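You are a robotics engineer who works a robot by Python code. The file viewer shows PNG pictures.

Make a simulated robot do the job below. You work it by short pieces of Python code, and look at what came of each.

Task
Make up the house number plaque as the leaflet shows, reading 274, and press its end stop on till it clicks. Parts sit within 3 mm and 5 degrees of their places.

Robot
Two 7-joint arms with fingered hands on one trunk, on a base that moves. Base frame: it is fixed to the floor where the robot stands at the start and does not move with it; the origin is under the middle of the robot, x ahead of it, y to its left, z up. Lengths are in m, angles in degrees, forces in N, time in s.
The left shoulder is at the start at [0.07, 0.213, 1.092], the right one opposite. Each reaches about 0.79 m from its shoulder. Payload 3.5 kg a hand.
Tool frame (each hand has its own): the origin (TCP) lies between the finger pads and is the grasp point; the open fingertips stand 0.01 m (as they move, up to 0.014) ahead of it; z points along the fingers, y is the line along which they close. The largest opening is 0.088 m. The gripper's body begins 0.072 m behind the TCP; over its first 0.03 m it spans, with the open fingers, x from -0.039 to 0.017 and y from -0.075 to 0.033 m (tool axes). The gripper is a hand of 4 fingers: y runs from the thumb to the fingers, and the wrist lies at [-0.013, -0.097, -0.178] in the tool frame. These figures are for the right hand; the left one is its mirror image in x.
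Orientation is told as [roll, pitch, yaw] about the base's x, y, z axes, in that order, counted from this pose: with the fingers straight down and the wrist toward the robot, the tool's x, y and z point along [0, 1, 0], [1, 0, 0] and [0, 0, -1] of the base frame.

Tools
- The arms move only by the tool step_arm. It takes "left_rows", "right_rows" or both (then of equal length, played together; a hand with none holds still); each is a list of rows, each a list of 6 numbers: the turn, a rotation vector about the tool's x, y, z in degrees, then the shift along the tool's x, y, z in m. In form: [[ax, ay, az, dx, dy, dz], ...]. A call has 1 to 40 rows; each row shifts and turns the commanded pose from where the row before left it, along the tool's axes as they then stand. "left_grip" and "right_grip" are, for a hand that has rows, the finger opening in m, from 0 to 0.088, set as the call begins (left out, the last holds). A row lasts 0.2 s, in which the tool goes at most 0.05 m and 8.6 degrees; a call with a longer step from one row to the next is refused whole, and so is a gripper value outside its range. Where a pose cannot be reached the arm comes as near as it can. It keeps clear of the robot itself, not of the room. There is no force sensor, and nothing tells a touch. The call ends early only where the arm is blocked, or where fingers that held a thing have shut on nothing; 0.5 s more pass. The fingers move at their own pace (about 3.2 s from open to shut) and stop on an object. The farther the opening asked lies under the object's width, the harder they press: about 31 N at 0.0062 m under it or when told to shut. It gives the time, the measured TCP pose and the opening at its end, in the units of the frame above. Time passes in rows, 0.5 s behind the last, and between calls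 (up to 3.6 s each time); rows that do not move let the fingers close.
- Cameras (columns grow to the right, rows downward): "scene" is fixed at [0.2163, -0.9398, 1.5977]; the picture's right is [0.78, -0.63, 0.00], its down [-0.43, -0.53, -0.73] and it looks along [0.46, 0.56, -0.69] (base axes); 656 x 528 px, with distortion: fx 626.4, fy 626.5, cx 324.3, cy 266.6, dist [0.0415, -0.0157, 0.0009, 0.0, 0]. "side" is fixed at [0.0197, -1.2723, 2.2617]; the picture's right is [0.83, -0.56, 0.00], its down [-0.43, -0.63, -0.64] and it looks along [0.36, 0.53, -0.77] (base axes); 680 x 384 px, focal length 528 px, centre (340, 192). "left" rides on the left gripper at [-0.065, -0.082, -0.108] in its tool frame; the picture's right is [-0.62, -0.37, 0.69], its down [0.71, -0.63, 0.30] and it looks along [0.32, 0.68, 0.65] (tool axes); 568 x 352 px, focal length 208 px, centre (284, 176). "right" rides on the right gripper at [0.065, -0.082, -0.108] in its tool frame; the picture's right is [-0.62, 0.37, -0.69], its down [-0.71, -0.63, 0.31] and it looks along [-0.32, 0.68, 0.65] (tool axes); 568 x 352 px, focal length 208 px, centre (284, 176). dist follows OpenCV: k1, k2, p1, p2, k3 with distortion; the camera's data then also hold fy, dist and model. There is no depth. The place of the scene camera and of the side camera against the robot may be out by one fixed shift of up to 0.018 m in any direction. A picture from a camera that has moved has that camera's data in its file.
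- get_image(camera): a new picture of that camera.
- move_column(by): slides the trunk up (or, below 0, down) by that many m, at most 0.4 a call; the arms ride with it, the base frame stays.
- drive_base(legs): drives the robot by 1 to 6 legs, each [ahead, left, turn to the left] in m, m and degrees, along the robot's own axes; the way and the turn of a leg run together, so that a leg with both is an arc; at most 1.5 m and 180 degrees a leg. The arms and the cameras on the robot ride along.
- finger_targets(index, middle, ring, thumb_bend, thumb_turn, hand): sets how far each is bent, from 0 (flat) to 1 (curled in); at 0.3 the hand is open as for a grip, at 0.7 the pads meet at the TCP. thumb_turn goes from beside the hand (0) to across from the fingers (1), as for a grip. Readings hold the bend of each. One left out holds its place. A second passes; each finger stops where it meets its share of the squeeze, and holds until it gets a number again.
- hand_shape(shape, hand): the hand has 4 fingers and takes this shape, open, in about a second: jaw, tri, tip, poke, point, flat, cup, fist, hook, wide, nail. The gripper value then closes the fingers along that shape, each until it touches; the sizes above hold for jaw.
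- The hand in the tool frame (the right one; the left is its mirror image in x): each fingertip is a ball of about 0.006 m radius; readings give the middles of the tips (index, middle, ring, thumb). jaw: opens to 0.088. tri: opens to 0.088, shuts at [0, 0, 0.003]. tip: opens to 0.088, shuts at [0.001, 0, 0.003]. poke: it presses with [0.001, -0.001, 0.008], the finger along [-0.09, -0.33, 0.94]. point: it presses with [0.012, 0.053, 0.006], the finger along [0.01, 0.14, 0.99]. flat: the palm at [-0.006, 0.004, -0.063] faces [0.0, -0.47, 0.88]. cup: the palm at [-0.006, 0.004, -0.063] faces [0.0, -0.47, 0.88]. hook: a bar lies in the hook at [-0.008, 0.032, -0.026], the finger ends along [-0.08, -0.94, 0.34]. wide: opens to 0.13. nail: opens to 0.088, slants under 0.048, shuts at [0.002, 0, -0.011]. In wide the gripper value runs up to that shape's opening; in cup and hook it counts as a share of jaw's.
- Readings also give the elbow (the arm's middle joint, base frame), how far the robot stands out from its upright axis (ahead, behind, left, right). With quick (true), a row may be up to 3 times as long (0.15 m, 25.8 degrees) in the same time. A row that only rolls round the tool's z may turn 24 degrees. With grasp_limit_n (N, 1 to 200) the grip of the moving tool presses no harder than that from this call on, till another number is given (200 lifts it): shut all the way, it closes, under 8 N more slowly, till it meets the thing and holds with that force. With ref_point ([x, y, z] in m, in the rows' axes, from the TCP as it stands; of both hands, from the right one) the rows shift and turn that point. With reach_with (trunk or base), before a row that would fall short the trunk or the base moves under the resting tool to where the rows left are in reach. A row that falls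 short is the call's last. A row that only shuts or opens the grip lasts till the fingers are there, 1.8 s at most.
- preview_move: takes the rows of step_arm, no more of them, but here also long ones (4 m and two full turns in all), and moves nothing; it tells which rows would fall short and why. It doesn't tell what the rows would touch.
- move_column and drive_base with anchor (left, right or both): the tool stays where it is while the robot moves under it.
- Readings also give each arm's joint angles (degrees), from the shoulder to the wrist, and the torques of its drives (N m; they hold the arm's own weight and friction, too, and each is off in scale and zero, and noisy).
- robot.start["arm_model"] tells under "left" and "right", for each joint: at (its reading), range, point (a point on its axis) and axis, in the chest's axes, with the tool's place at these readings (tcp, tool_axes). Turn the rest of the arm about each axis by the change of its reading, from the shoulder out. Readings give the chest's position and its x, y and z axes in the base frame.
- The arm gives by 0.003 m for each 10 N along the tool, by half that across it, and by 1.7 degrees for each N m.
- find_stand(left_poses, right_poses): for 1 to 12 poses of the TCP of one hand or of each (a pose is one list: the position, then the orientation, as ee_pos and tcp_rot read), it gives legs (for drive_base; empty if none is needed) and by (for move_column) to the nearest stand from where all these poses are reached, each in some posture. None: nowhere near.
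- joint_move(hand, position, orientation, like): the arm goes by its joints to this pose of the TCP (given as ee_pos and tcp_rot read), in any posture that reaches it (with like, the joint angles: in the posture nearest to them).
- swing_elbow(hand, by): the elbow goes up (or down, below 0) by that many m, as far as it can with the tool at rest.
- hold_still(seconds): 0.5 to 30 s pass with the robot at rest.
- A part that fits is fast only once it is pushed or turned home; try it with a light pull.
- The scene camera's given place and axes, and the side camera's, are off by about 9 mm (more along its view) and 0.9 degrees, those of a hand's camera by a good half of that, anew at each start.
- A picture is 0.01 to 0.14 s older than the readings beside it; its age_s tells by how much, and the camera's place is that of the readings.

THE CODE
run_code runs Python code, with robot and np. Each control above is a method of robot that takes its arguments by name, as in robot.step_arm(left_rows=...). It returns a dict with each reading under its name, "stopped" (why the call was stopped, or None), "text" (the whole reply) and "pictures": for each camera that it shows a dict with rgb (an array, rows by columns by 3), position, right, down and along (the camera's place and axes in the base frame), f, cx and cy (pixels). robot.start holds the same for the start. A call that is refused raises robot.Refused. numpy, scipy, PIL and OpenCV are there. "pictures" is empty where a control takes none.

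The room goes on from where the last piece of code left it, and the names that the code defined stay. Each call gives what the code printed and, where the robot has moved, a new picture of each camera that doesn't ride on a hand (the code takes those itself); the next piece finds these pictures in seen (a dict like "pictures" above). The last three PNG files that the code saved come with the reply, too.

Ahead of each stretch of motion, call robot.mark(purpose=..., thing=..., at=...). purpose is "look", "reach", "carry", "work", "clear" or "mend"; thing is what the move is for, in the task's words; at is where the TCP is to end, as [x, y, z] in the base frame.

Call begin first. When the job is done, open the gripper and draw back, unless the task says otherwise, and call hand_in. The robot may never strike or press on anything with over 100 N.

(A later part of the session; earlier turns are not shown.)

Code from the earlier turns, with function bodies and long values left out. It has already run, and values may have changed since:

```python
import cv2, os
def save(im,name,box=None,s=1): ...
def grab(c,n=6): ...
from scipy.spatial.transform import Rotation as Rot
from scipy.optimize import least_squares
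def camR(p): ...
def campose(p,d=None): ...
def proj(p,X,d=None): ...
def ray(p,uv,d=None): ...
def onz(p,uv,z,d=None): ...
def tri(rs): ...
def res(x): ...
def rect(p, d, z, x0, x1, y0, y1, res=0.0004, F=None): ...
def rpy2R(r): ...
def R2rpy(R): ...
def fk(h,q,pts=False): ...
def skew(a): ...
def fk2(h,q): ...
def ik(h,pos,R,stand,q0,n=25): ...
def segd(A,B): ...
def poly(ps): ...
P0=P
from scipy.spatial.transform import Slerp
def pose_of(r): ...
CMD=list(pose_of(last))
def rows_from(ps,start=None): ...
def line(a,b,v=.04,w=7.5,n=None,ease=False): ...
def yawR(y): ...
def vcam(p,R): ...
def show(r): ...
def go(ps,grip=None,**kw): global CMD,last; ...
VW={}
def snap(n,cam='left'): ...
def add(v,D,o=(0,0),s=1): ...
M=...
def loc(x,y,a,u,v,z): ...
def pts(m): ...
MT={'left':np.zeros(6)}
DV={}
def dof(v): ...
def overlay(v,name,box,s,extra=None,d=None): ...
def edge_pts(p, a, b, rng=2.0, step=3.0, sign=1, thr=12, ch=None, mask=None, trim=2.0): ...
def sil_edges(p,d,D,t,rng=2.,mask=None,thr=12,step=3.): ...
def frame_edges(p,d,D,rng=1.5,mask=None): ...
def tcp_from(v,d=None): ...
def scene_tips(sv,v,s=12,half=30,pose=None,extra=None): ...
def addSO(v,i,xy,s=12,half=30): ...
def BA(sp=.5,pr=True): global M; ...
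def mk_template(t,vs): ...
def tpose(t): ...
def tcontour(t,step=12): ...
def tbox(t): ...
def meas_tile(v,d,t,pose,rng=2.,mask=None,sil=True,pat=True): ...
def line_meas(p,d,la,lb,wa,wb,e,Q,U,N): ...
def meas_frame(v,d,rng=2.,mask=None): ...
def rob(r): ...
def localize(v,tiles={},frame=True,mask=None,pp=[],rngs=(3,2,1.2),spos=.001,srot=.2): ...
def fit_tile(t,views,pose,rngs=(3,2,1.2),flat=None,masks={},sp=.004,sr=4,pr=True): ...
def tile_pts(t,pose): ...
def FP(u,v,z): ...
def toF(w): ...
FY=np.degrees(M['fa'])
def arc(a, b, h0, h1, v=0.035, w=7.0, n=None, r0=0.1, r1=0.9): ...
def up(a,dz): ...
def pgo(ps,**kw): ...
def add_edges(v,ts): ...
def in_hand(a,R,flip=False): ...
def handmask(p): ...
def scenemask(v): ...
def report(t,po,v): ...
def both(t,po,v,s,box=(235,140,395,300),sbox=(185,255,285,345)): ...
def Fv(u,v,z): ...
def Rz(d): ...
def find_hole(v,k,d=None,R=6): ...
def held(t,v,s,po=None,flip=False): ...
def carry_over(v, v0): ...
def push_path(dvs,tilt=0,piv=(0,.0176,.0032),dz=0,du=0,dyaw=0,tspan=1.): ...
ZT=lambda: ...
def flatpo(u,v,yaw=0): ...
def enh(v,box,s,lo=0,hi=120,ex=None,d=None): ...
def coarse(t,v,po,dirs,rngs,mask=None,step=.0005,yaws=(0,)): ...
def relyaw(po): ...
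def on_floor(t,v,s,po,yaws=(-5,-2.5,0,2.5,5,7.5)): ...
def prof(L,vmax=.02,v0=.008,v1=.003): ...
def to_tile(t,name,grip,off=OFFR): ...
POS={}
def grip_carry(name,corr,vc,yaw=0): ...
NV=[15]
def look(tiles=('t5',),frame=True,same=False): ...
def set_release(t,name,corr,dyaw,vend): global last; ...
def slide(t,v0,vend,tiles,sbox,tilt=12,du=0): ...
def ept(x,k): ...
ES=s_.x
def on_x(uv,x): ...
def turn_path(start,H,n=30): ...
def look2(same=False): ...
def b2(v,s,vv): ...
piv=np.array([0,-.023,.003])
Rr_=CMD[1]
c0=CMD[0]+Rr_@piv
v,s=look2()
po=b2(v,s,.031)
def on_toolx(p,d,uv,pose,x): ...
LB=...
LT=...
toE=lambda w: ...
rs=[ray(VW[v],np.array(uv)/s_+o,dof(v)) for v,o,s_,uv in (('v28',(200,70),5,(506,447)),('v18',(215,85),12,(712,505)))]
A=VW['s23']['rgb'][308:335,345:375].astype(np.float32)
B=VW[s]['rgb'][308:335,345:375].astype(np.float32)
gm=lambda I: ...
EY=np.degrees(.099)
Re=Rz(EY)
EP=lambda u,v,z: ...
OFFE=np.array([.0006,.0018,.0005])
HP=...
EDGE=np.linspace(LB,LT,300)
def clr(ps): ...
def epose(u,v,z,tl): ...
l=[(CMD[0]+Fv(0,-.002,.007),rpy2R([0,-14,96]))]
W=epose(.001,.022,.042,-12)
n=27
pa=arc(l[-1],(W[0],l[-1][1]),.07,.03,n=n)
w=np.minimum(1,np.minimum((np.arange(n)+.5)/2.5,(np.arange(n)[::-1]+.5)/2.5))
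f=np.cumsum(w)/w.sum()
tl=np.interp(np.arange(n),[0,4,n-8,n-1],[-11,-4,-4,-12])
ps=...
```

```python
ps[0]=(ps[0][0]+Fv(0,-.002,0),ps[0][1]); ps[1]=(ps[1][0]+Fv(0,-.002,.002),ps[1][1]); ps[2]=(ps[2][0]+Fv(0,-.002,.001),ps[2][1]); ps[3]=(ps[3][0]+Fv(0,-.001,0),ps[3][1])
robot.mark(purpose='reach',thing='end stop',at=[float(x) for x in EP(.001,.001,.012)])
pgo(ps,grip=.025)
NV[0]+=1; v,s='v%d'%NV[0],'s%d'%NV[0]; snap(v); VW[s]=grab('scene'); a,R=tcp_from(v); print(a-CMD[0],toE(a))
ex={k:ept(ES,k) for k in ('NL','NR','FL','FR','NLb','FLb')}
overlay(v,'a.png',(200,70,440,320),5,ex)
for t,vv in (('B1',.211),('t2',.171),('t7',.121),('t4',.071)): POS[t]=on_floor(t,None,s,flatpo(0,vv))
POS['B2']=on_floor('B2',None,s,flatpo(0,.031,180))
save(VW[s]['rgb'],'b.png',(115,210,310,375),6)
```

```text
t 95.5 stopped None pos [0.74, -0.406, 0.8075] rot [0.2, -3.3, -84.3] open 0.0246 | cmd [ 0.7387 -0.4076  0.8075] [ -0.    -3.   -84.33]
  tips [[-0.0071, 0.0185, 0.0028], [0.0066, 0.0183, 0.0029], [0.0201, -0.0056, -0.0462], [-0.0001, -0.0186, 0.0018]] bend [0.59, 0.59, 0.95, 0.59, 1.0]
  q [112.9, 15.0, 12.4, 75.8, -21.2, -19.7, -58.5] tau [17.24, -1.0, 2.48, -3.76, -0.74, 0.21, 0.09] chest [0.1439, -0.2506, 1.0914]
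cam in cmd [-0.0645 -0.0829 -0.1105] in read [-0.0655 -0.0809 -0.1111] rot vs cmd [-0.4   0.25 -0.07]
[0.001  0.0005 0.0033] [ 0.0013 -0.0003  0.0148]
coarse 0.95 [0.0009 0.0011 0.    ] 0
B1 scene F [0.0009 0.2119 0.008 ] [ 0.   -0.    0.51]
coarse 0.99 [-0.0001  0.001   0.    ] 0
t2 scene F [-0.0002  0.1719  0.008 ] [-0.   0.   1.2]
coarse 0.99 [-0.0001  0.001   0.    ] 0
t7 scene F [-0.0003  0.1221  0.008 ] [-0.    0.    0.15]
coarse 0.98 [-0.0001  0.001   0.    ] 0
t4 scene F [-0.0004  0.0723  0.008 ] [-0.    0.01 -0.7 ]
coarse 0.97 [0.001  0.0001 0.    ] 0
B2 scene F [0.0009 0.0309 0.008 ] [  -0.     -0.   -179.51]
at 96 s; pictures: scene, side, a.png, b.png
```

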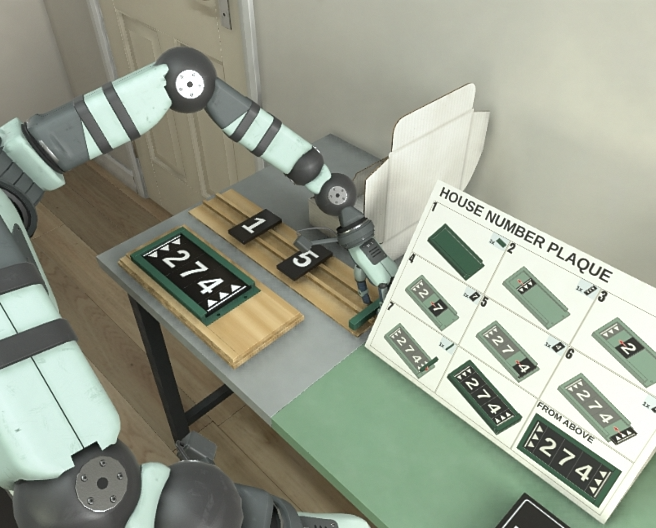

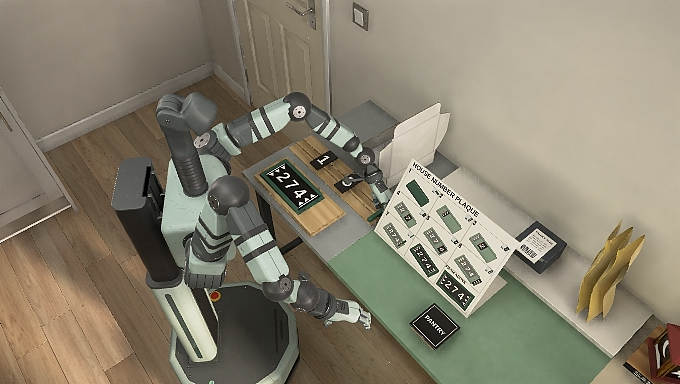

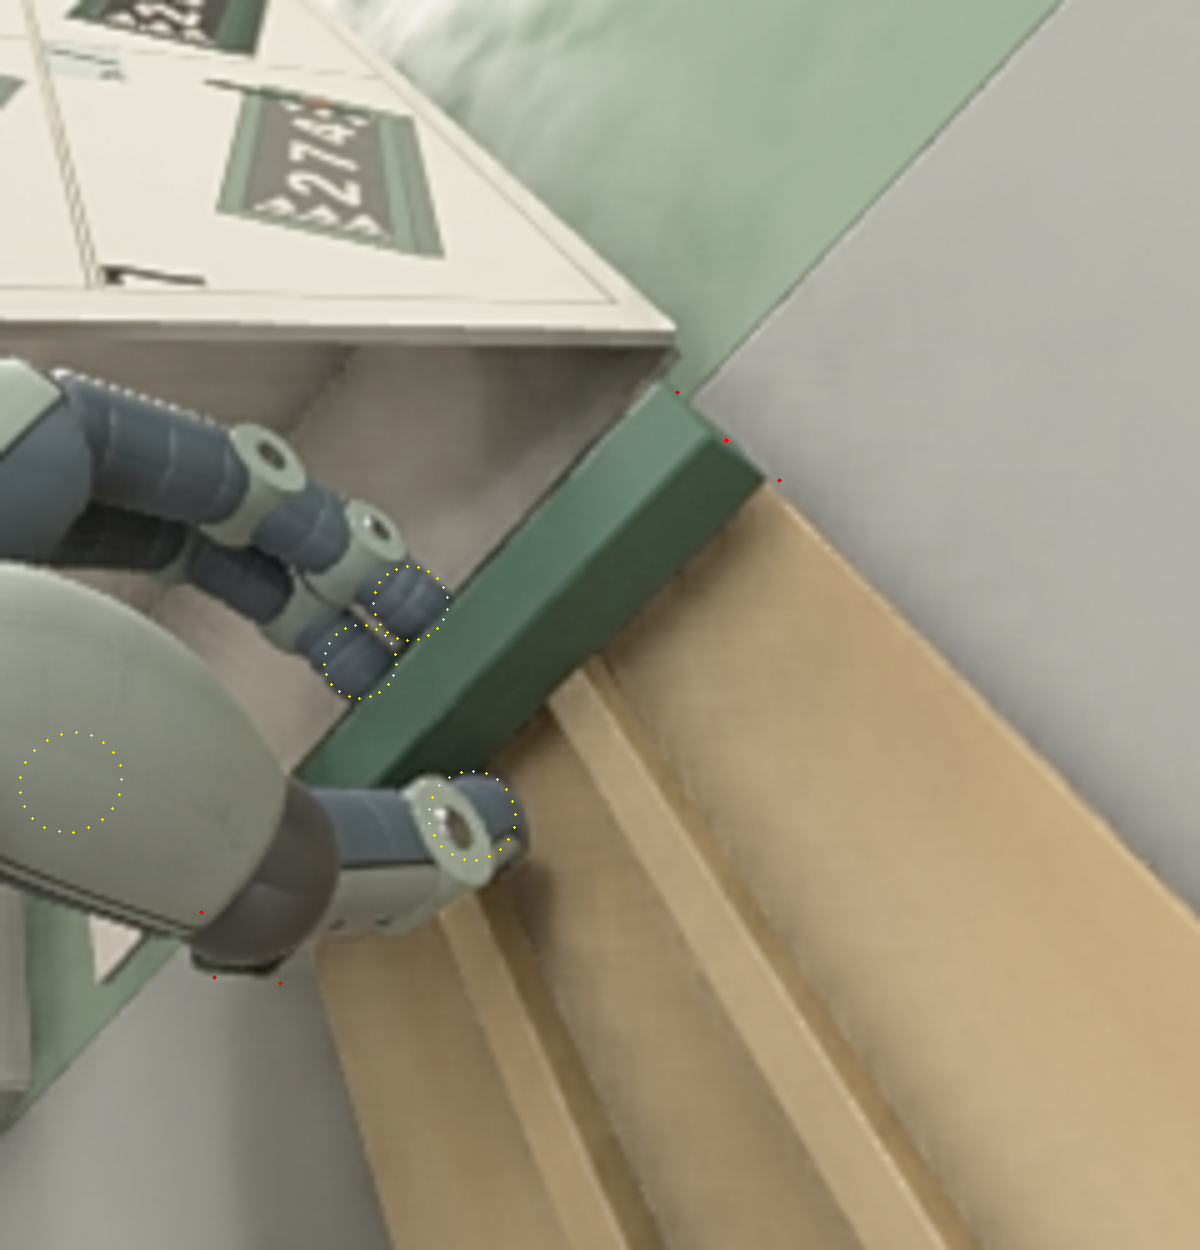

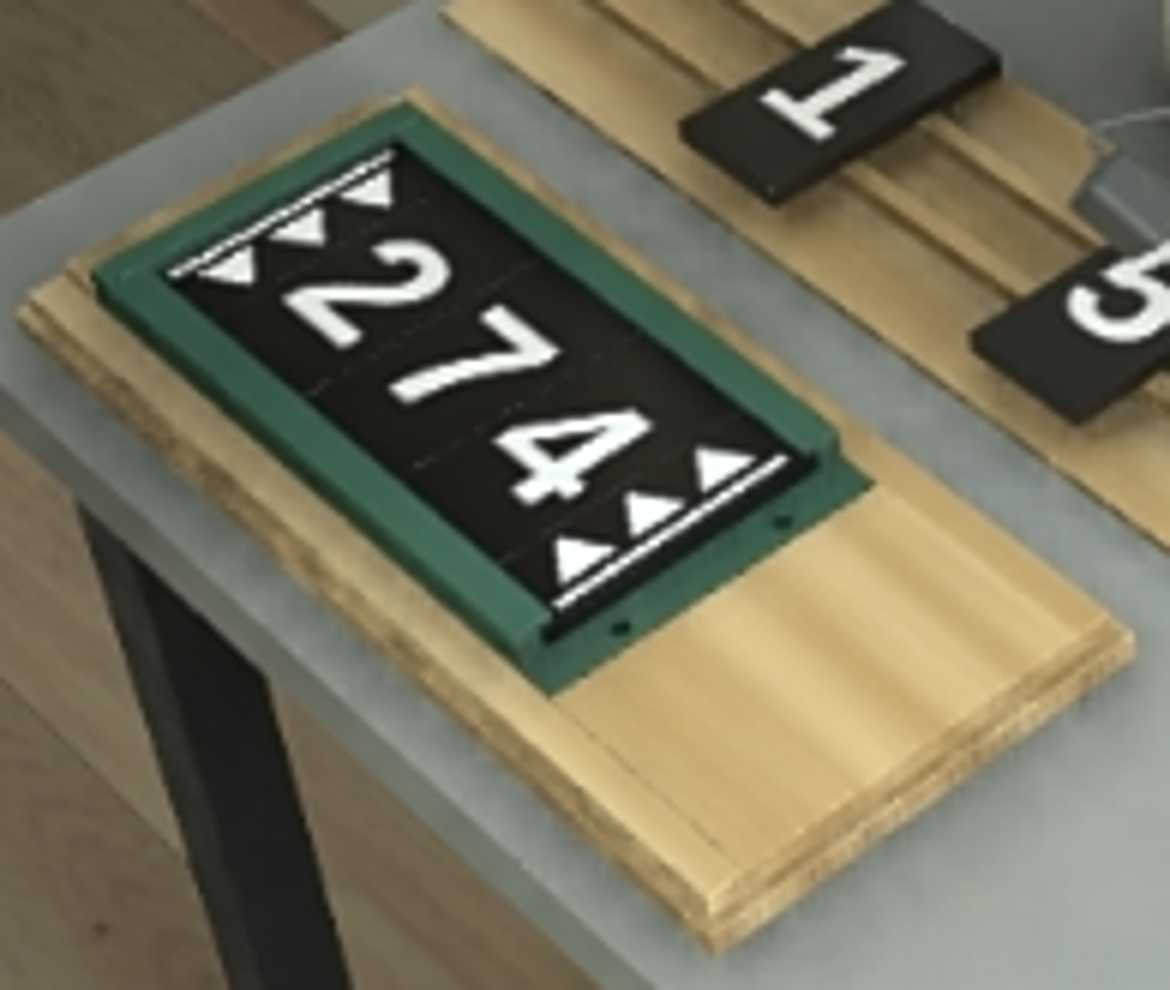

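```python
pp=[(ept(ES,k),np.array(x)/5+(200,70)) for k,x in dict(NR=(662,380),NL=(712,428),NLb=(765,478),FLb=(268,973),FL=(198,967)).items()]+[(LB,np.array([676,326])/5+(200,70))]
a,R=localize(v,{},frame=False,pp=pp,spos=.0015); print('tcp in stop frame',toE(a))
dz=float(np.clip(.0115-toE(a)[2],-.002,.001)); dv=float(np.clip(-.0005-toE(a)[1],-.0015,.001))
r=go([(CMD[0]+Re@[0,dv,dz],CMD[1])]*3,grip=0,grasp_limit_n=10)
NV[0]+=1; v,s='v%d'%NV[0],'s%d'%NV[0]; snap(v); VW[s]=grab('scene')
overlay(v,'a.png',(200,70,440,320),5,ex)
```

```text
v36 n 72 med err 0.19 d [0.0017 0.0014 0.0002] [-0.09  0.15 -0.09] tcp [ 0.7395 -0.4055  0.8086] [  0.12  -3.26 -84.18] minus cmd [0.0008 0.0022 0.0011]
tcp in stop frame [0.0012 0.0013 0.0126]
t 96.6 stopped None pos [0.7389, -0.4075, 0.8066] rot [0.2, -3.3, -84.3] open 0.0099 | cmd [ 0.7389 -0.4091  0.8064] [ -0.    -3.   -84.33]
  tips [[-0.007, 0.0104, 0.0036], [0.0077, 0.0107, 0.0028], [0.0213, -0.006, -0.0473], [0.0, -0.0124, 0.003]] bend [0.65, 0.66, 0.96, 0.65, 1.0]
  q [112.5, 14.8, 12.5, 75.4, -21.1, -19.7, -58.5] tau [16.59, -0.56, 2.36, -3.94, -0.86, 0.18, 0.08] chest [0.1439, -0.2506, 1.0914]
cam in cmd [-0.0637 -0.0831 -0.1087] in read [-0.0635 -0.0809 -0.1091] rot vs cmd [-0.33  0.16 -0.08]
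at 97 s; pictures: scene, side, a.png
```

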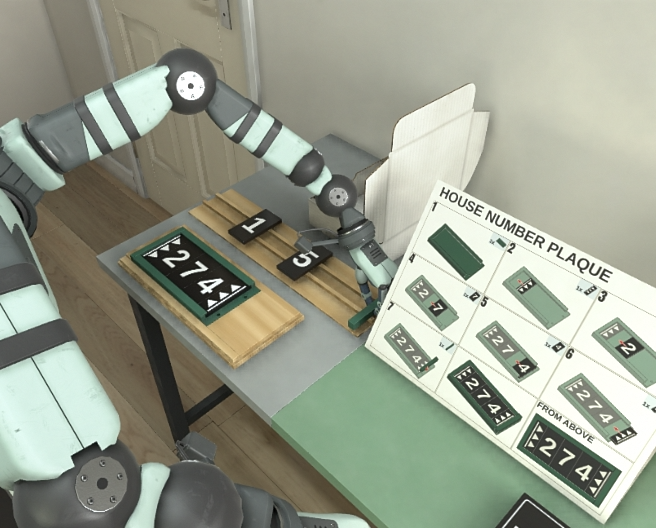

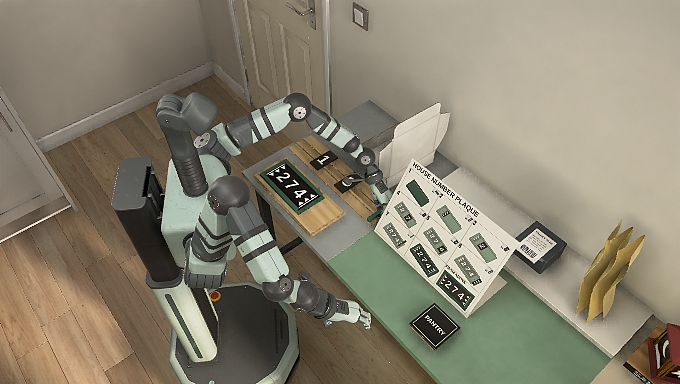

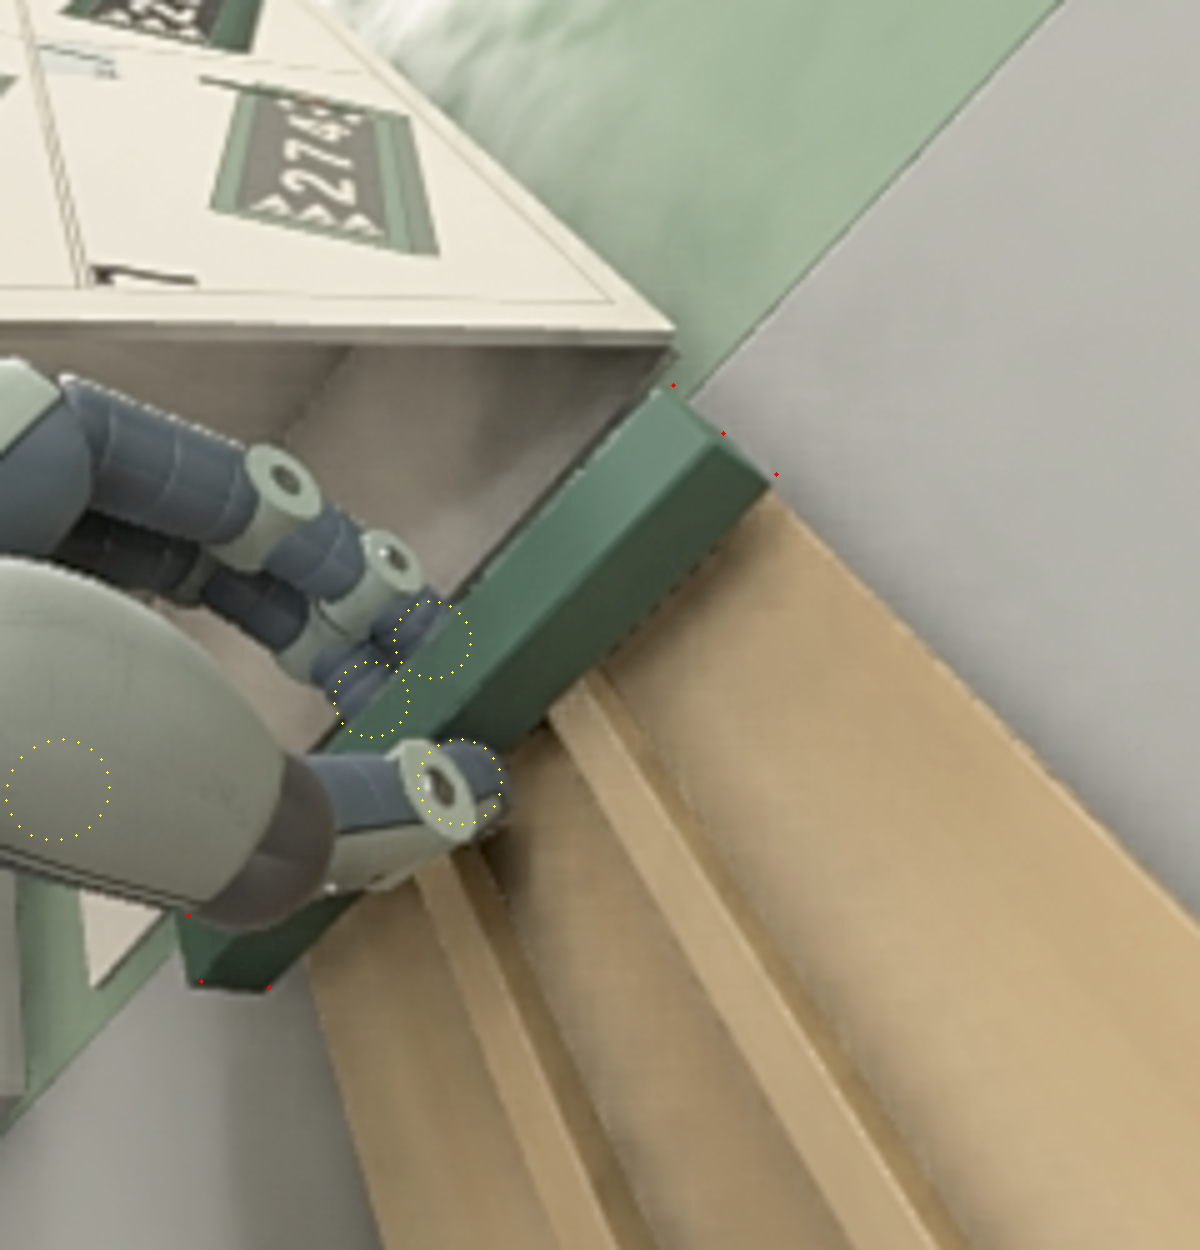

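```python
c0=CMD[0].copy(); Rr_=CMD[1]
l=[(c0+Re@np.array(d),Rr_) for d in ([0,.003,.004],[0,.011,.012],[-.003,.025,.023])]
H=(FP(.0013,.0068,.027)-[.0016,.0007,.0007],rpy2R([0,-3,FY-90]))
robot.mark(purpose='carry',thing='end stop',at=[float(x) for x in FP(.001,.0075,.017)])
def bez(p0,p1,p2,p3,R0_,R1,n):
    s=np.linspace(0,1,400)[:,None]; C=(1-s)**3*p0+3*s*(1-s)**2*p1+3*s*s*(1-s)*p2+s**3*p3
    l=np.r_[0,np.cumsum(np.linalg.norm(np.diff(C,axis=0),axis=1))]; w=np.minimum(1,np.minimum(.75+.15*np.arange(n),(.2+.25*np.arange(n))[::-1])); u=np.cumsum(w)/w.sum(); sl=Slerp([0,1],Rot.from_matrix([R0_,R1]))
    return [(np.array([np.interp(x*l[-1],l,C[:,k]) for k in range(3)]),sl(min(x,1)).as_matrix()) for x in u]
ps=l+bez(l[-1][0],l[-1][0]+[-.02,.045,.03],H[0]+[.005,-.005,.05],H[0],Rr_,H[1],10)
print(np.array(clr(ps))); pgo(ps)
NV[0]+=1; v,s='v%d'%NV[0],'s%d'%NV[0]; snap(v); VW[s]=grab('scene',10)
localize(v,{'t5':tpose('t5'),'t4':POS['t4'],'B2':POS['B2'],'t7':POS['t7']})
overlay(v,'a.png',(220,130,400,310),7,{k:x for k,x in pts(M).items() if k[0] in 'hfr'})
save(enh(s,(190,265,275,335),15,0,200),'b.png')
```

```text
[0.009 0.014 0.023 0.032 0.052 0.078 0.106 0.134 0.161 0.185 0.201 0.206 0.206]
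t 99.6 stopped None pos [0.5515, -0.2417, 0.826] rot [-0.2, -3.0, -84.3] open 0.0096 | cmd [ 0.5525 -0.2439  0.826 ] [  0.    -3.   -84.45]
  tips [[-0.0058, 0.0104, 0.0037], [0.0084, 0.0106, 0.003], [0.022, -0.0035, -0.0549], [-0.0003, -0.0117, 0.0022]] bend [0.66, 0.67, 1.0, 0.65, 1.0]
  q [141.6, 32.6, -11.4, 136.1, -23.2, 3.7, -89.1] tau [10.0, -4.32, 2.07, -0.57, -1.07, -0.17, 0.1] chest [0.143, -0.2489, 1.0923]
cam in cmd [-0.0633 -0.0839 -0.1096] in read [-0.0627 -0.0818 -0.1092] rot vs cmd [ 0.   -0.2  -0.27]
v38 n 694 med err 0.26 d [-0.0002  0.0013 -0.001 ] [ 0.5   0.46 -0.09] tcp [ 0.5529 -0.2406  0.8269] [ -0.72  -3.01 -84.61] minus cmd [0.0004 0.0033 0.0009]
at 100 s; pictures: scene, side, a.png, b.png
```

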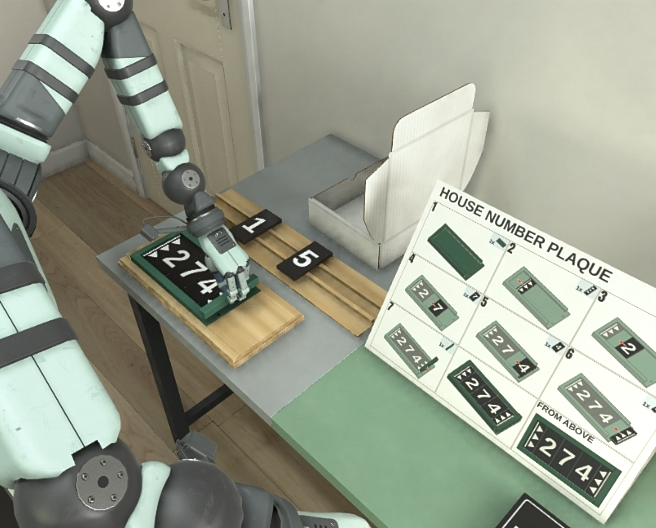

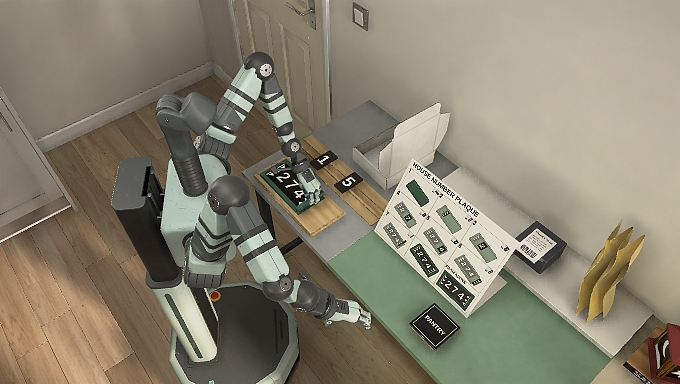

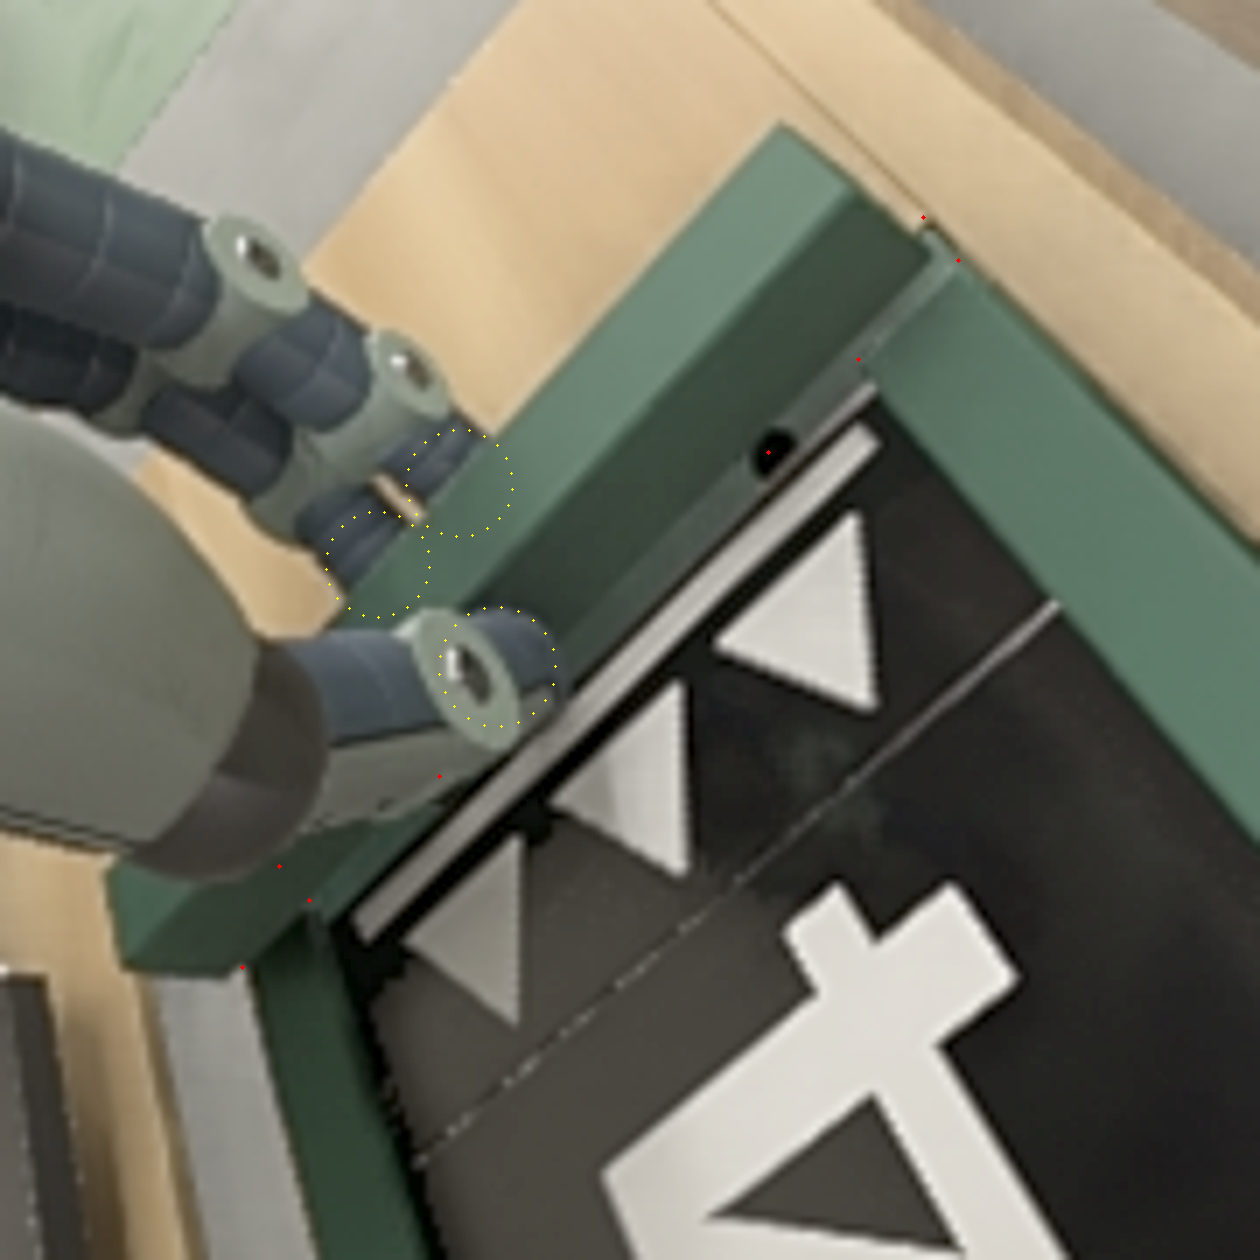

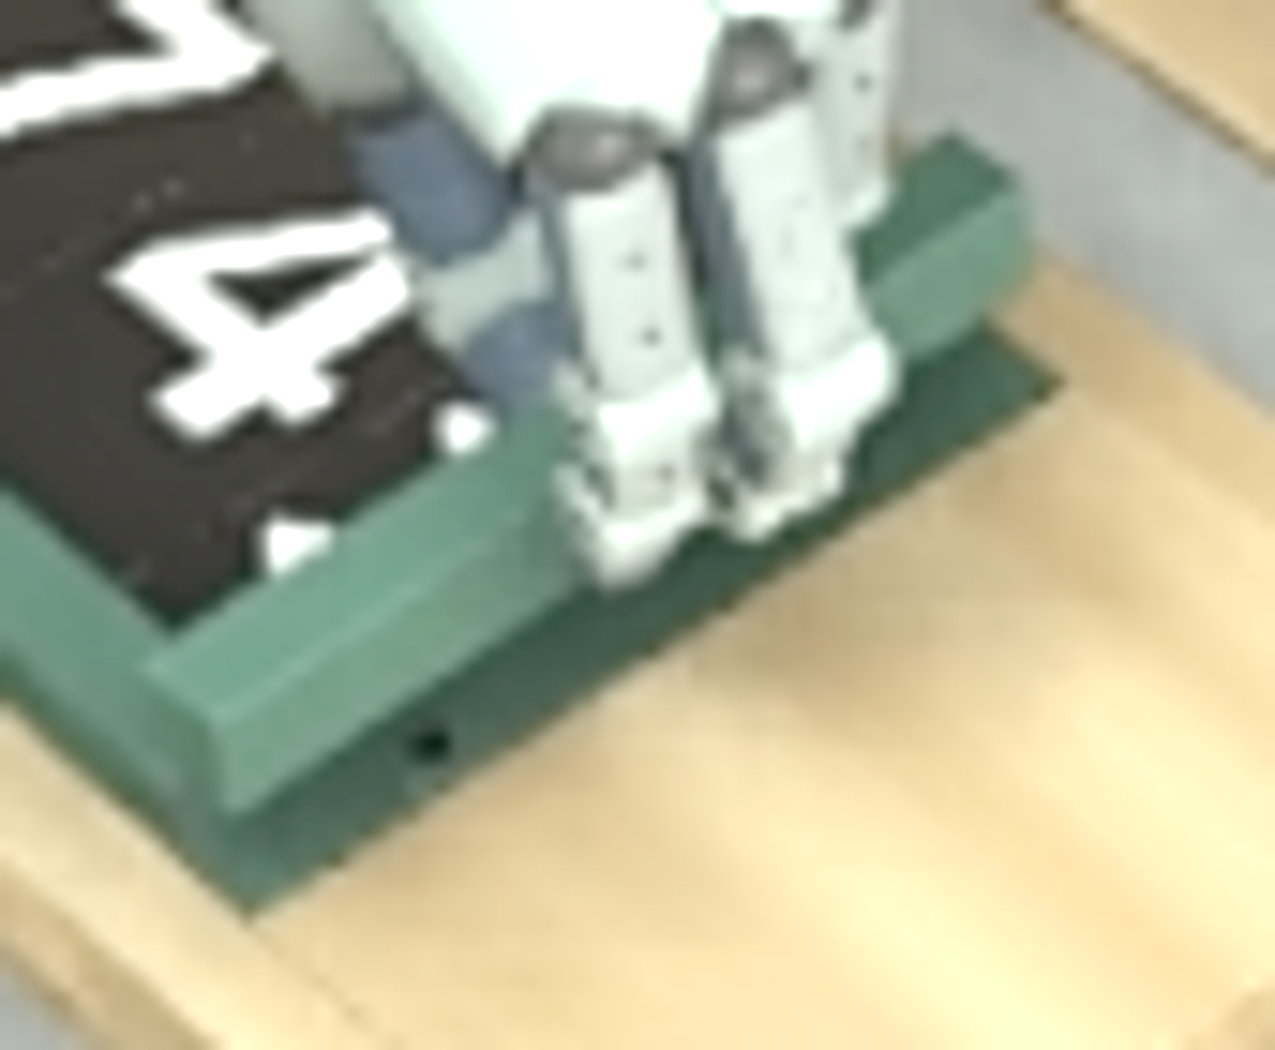

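```python
LO=[]
def ladd(v,o,s_,D,sg=.5):
    for k,uv in D.items(): LO.append((v,k,np.array(uv,float)/s_+o,sg*(.5 if k[0]=='h' else 1)))
ladd('v6',(235,140),8,dict(hN=(825,528),fN=(1013,240),rNi=(943,423),rNo=(1064,316),rFo=(183,1156),rFi=(262,1090),wFi=(316,1110)),.7)
ladd('v35',(215,100),5,dict(hF=(616,594),hN=(327,861),fF=(831,470),rFo=(700,356),rFi=(620,428),rNo=(143,893),wFo=(755,400),wFi=(706,447),wNo=(207,916)),.7)
ladd('v2',(330,30),5,dict(hN=(680,367),hF=(406,542),fN=(817,243),fF=(276,595),rNo=(879,250),rNi=(797,299),rFo=(297,612),rFi=(342,587)),.5)
ladd('s1',(190,270),14,dict(hN=(399,625),hF=(777,380),fN=(232,790),fF=(995,287),rNo=(160,645),rNi=(235,597),rFo=(903,168),rFi=(833,212)),.35)
ladd('v38',(220,130),7,dict(hN=(774,453),fN=(928,226),rNi=(862,362),rNo=(958,268)),.7)
LO0=list(LO)
ladd('v38',(220,130),7,dict(NR=(781,122),NL=(855,188),NLb=(932,254),FL=(123,965),FLb=(222,978),FR=(104,872)),.8)
ladd('s38',(190,265),15,dict(NL=(141,668),NR=(213,720),NRb=(227,820),FL=(950,130),FR=(1025,185),FRb=(1030,272)),.4)
LM=dict(u=0,v=.0079,z=.0005,a=0,uh=.03,vh=.0075,W=.06,ve=.0075,h=.0105,wi=.0465,ww=.051,su=0,sv=0,sz=.015,rx=0,ry=0,rz=0,L=.06,B=.0068,H=.014)
def lpts(m):
    Rf=Rz(np.degrees(M['fa']+m['a'])); o=FP(m['u'],m['v'],m['z']); D={}
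    Rs=Rot.from_euler('xyz',[m['rx'],m['ry'],m['rz']]).as_matrix(); c=np.array([m['su'],m['sv'],m['sz']])
    for n,s_ in (('N',-1),('F',1)):
        D['h'+n]=[s_*m['uh'],0,0]; D['f'+n]=[s_*m['W'],-m['vh'],0]; D['r'+n+'o']=[s_*m['W'],m['ve'],m['h']]; D['r'+n+'i']=[s_*m['wi'],m['ve'],m['h']]
        D['w'+n+'o']=[s_*m['W'],m['ve'],0]; D['w'+n+'i']=[s_*m['ww'],m['ve'],0]
        D['q'+n+'o']=[s_*m['W'],.08,m['h']]; D['q'+n+'i']=[s_*m['wi'],.08,m['h']]
        D['p'+n]=c+Rs@[s_*m['uh'],0,-.008]
        for l,s2 in (('L',1),('R',-1)):
            D[n+l]=c+Rs@[s_*m['L'],s2*m['B'],m['H']]; D[n+l+'b']=c+Rs@[s_*m['L'],s2*m['B'],0]
    return {k:o+Rf@np.array(x) for k,x in D.items()},D
LD={}
def ldof(v): return LD['s1' if v[0]=='s' else v]
def LBA(LE,fix=()):
    ks=[k for k in LM if k not in fix]; vs=sorted({('s1' if o[0][0]=='s' else o[0]) for o in LO})
    for v in vs: LD.setdefault(v,dof(v).copy())
    pri={v:(dof(v) if v[0]=='s' else MT['left']+np.r_[DV[v][:3],np.radians([.1,.18,-.08])]) for v in vs}
    def un(x): return {**LM,**dict(zip(ks,x))},{v:x[len(ks)+6*i:][:6] for i,v in enumerate(vs)}
    def f(x):
        m,dv=un(x); D,_=lpts(m); g=lambda v: dv['s1' if v[0]=='s' else v]
        r=[(proj(VW[v],D[k],g(v))-uv)/sg for v,k,uv,sg in LO]
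        for v,A,B,e in LE:
            a,b=proj(VW[v],[D[A],D[B]],g(v)); t=(b-a)/np.linalg.norm(b-a); r.append(((e-a)@[-t[1],t[0]])/((.3 if v[0]=='v' else .15)*max(1,np.sqrt(len(e)/3))))
        r=[rob(np.concatenate(r))]+[(dv[v]-pri[v])/np.array([.002]*3+[np.radians(.25 if v[0]=='v' else .1)]*3) for v in vs]+[[(m['L']-m['W'])/.0004,(m['uh']-.03)/.0003]]
        return np.concatenate(r)
    s_=least_squares(f,np.r_[[LM[k] for k in ks],np.concatenate([LD[v] for v in vs])],x_scale=.001)
    m,dv=un(s_.x); LM.update(m); LD.update(dv); sd=np.sqrt(np.diag(np.linalg.inv(s_.jac.T@s_.jac)))
    print('cost %.1f'%s_.cost,' '.join('%s=%.2f(%.2f)'%((k,)+((np.degrees(m[k]),np.degrees(e)) if k in('a','rx','ry','rz') else (1e3*m[k],1e3*e))) for k,e in zip(ks,sd)))
    D=lpts(m)[1]; print('pegs vs holes mm',1e3*(D['pN']-D['hN']),1e3*(D['pF']-D['hF']))
def ledges(v,s,rng=1.5):
    D,_=lpts(LM); out=[]; mk={v:handmask(VW[v]),s:scenemask(v)}
    for w,Es in ((v,[('NR','FR'),('NL','FL'),('NLb','FLb'),('NR','NL'),('NL','NLb'),('FL','FLb'),('FR','FL'),('rNi','qNi'),('rFo','qFo'),('rNo','qNo')]),(s,[('NL','FL'),('NRb','FRb'),('FL','FR'),('FR','FRb'),('NR','NRb'),('NL','NR'),('fN','fF')])):
        for A,B in Es:
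            a,b=proj(VW[w],[D[A],D[B]],ldof(w)); e=edge_pts(VW[w],a,b,rng if w==v else 1.,step=2,sign=0,thr=5,ch=(.3,.7,0),mask=mk[w],trim=1.5)
            if len(e)>=2: out.append((w,A,B,e))
    return out
def lshow(v,s,LE):
    D,_=lpts(LM); D={k:x for k,x in D.items() if k[0]!='q'}
    for A,B in [('NR','FR'),('NL','FL'),('NLb','FLb'),('NRb','FRb')]:
        for i in range(1,12): D[A+B+str(i)]=D[A]+(D[B]-D[A])*i/12
    overlay(v,'a.png',(220,130,400,310),7,D,ldof(v)); overlay(s,'s.png',(190,265,275,335),14,D,ldof(s))
LBA([]); LE=ledges(v,s); LBA(LE); LE=ledges(v,s); LBA(LE); lshow(v,s,LE); print([(e[0],e[1],e[2],len(e[3])) for e in LE])
```

```text
cost 20.9 u=1.03(1.02) v=8.40(1.04) z=-0.49(1.24) a=0.07(0.18) uh=29.92(0.14) vh=7.31(0.30) W=59.42(0.25) ve=8.16(0.20) h=11.93(0.25) wi=46.41(0.25) ww=50.76(0.46) su=0.36(0.29) sv=2.31(0.47) sz=15.35(0.62) rx=1.18(1.79) ry=-0.23(0.33) rz=1.20(0.33) L=59.38(0.29) B=6.33(0.26) H=14.75(0.61)
pegs vs holes mm [0.3977 1.8471 7.2346] [0.384  3.1044 7.4724]
cost 41.9 u=1.09(1.01) v=8.45(1.03) z=-0.35(1.21) a=-0.00(0.15) uh=29.92(0.13) vh=7.59(0.23) W=59.51(0.21) ve=8.19(0.20) h=12.10(0.23) wi=45.98(0.18) ww=50.73(0.45) su=0.17(0.19) sv=2.59(0.26) sz=14.87(0.32) rx=1.81(0.89) ry=-0.03(0.22) rz=1.44(0.19) L=59.70(0.19) B=6.60(0.12) H=15.38(0.28)
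pegs vs holes mm [0.1773 2.0969 6.8571] [0.1585 3.5968 6.8907]
cost 42.9 u=1.11(1.01) v=8.43(1.02) z=-0.37(1.21) a=-0.04(0.15) uh=29.92(0.13) vh=7.60(0.23) W=59.56(0.21) ve=8.20(0.20) h=12.09(0.23) wi=45.93(0.18) ww=50.74(0.45) su=0.22(0.18) sv=2.66(0.25) sz=14.83(0.31) rx=1.88(0.89) ry=-0.03(0.21) rz=1.54(0.18) L=59.71(0.19) B=6.61(0.12) H=15.37(0.28)
pegs vs holes mm [0.2252 2.1152 6.8215] [0.2036 3.7218 6.8567]
[('v38', 'NR', 'FR', 31), ('v38', 'NL', 'FL', 39), ('v38', 'NLb', 'FLb', 36), ('v38', 'NR', 'NL', 6), ('v38', 'NL', 'NLb', 7), ('v38', 'FL', 'FLb', 7), ('v38', 'rNi', 'qNi', 64), ('v38', 'rFo', 'qFo', 41), ('v38', 'rNo', 'qNo', 64), ('s38', 'NL', 'FL', 14), ('s38', 'NRb', 'FRb', 14), ('s38', 'FL', 'FR', 2), ('s38', 'FR', 'FRb', 2), ('s38', 'NR', 'NRb', 2), ('s38', 'NL', 'NR', 2), ('s38', 'fN', 'fF', 31)]
at 100 s; pictures: a.png, s.png
```

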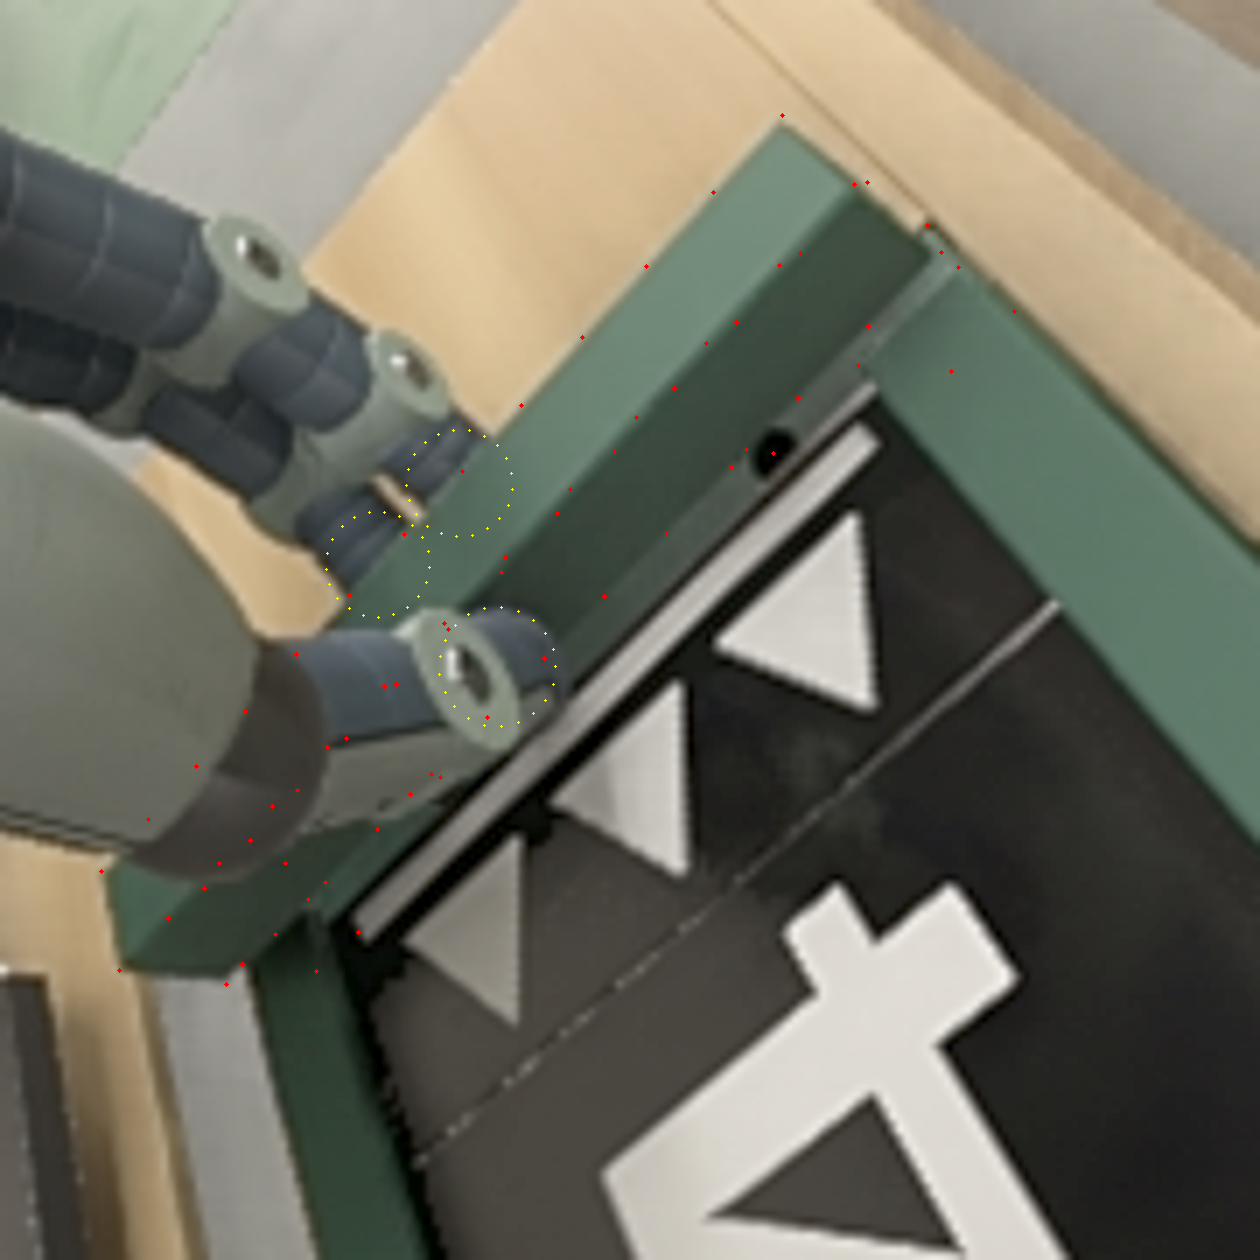

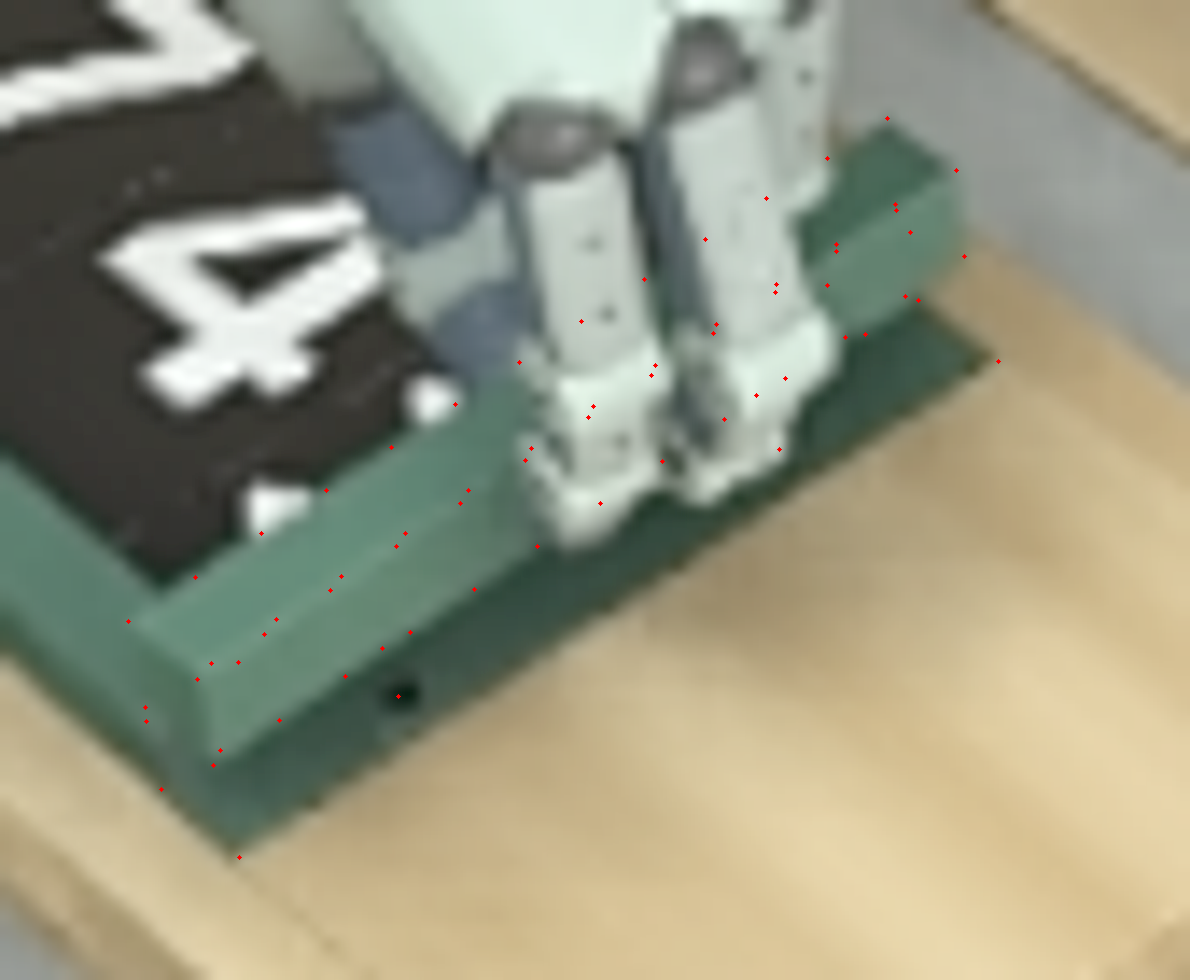

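```python
def stop_move(d,rot,steps):
    D,_=lpts(LM); c=(D['NLb']+D['FRb'])/2; a,R=tcp_from(v,ldof(v)); piv=R.T@(c-a); c0=CMD[0]+CMD[1]@piv; Rf=Rz(FY); out=[]
    for fl,z in steps:
        R_=Rf@Rot.from_euler('xyz',np.array(rot)*fl,degrees=True).as_matrix()@Rf.T@CMD[1]
        out.append((c0+Fv(d[0]*fl,d[1]*fl,z)-R_@piv,R_))
    return out
def stop_in_cam(v):
    D,_=lpts(LM); R,t=campose(VW[v],ldof(v)); return {k:R.T@(x-t) for k,x in D.items() if k[0] in 'NF'}
go(stop_move((-.0002,-.0027),(-1.2,0,-1.5),[(.7,-.0008),(1,-.0025),(1,-.005)]))
vp=v
NV[0]+=1; v,s='v%d'%NV[0],'s%d'%NV[0]; snap(v); VW[s]=grab('scene',10)
localize(v,{'t5':tpose('t5'),'t4':POS['t4'],'B2':POS['B2'],'t7':POS['t7']})
save(enh(v,(220,130,400,310),7,0,255),'a.png')
save(enh(s,(190,265,275,335),15,0,200),'b.png')
```

```text
t 100.5 stopped None pos [0.5534, -0.2435, 0.8208] rot [0.0, -4.1, -85.9] open 0.0096 | cmd [ 0.5525 -0.2464  0.821 ] [  0.    -4.2  -85.95]
  tips [[-0.0058, 0.0104, 0.0037], [0.0084, 0.0106, 0.003], [0.022, -0.0035, -0.0549], [-0.0003, -0.0117, 0.0022]] bend [0.66, 0.67, 1.0, 0.65, 1.0]
  q [139.7, 33.6, -11.0, 134.9, -24.3, 3.0, -91.6] tau [9.34, -3.72, 2.31, -0.38, -1.15, -0.08, 0.05] chest [0.1428, -0.249, 1.0922]
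cam in cmd [-0.0639 -0.0831 -0.1093] in read [-0.065  -0.0806 -0.1091] rot vs cmd [-0.01 -0.01 -0.02]
v39 n 610 med err 0.26 d [-0.0001  0.0018 -0.0004] [ 0.22  0.25 -0.08] tcp [ 0.5538 -0.2439  0.8215] [ -0.29  -4.19 -86.11] minus cmd [0.0013 0.0025 0.0005]
at 101 s; pictures: scene, side, a.png, b.png
```

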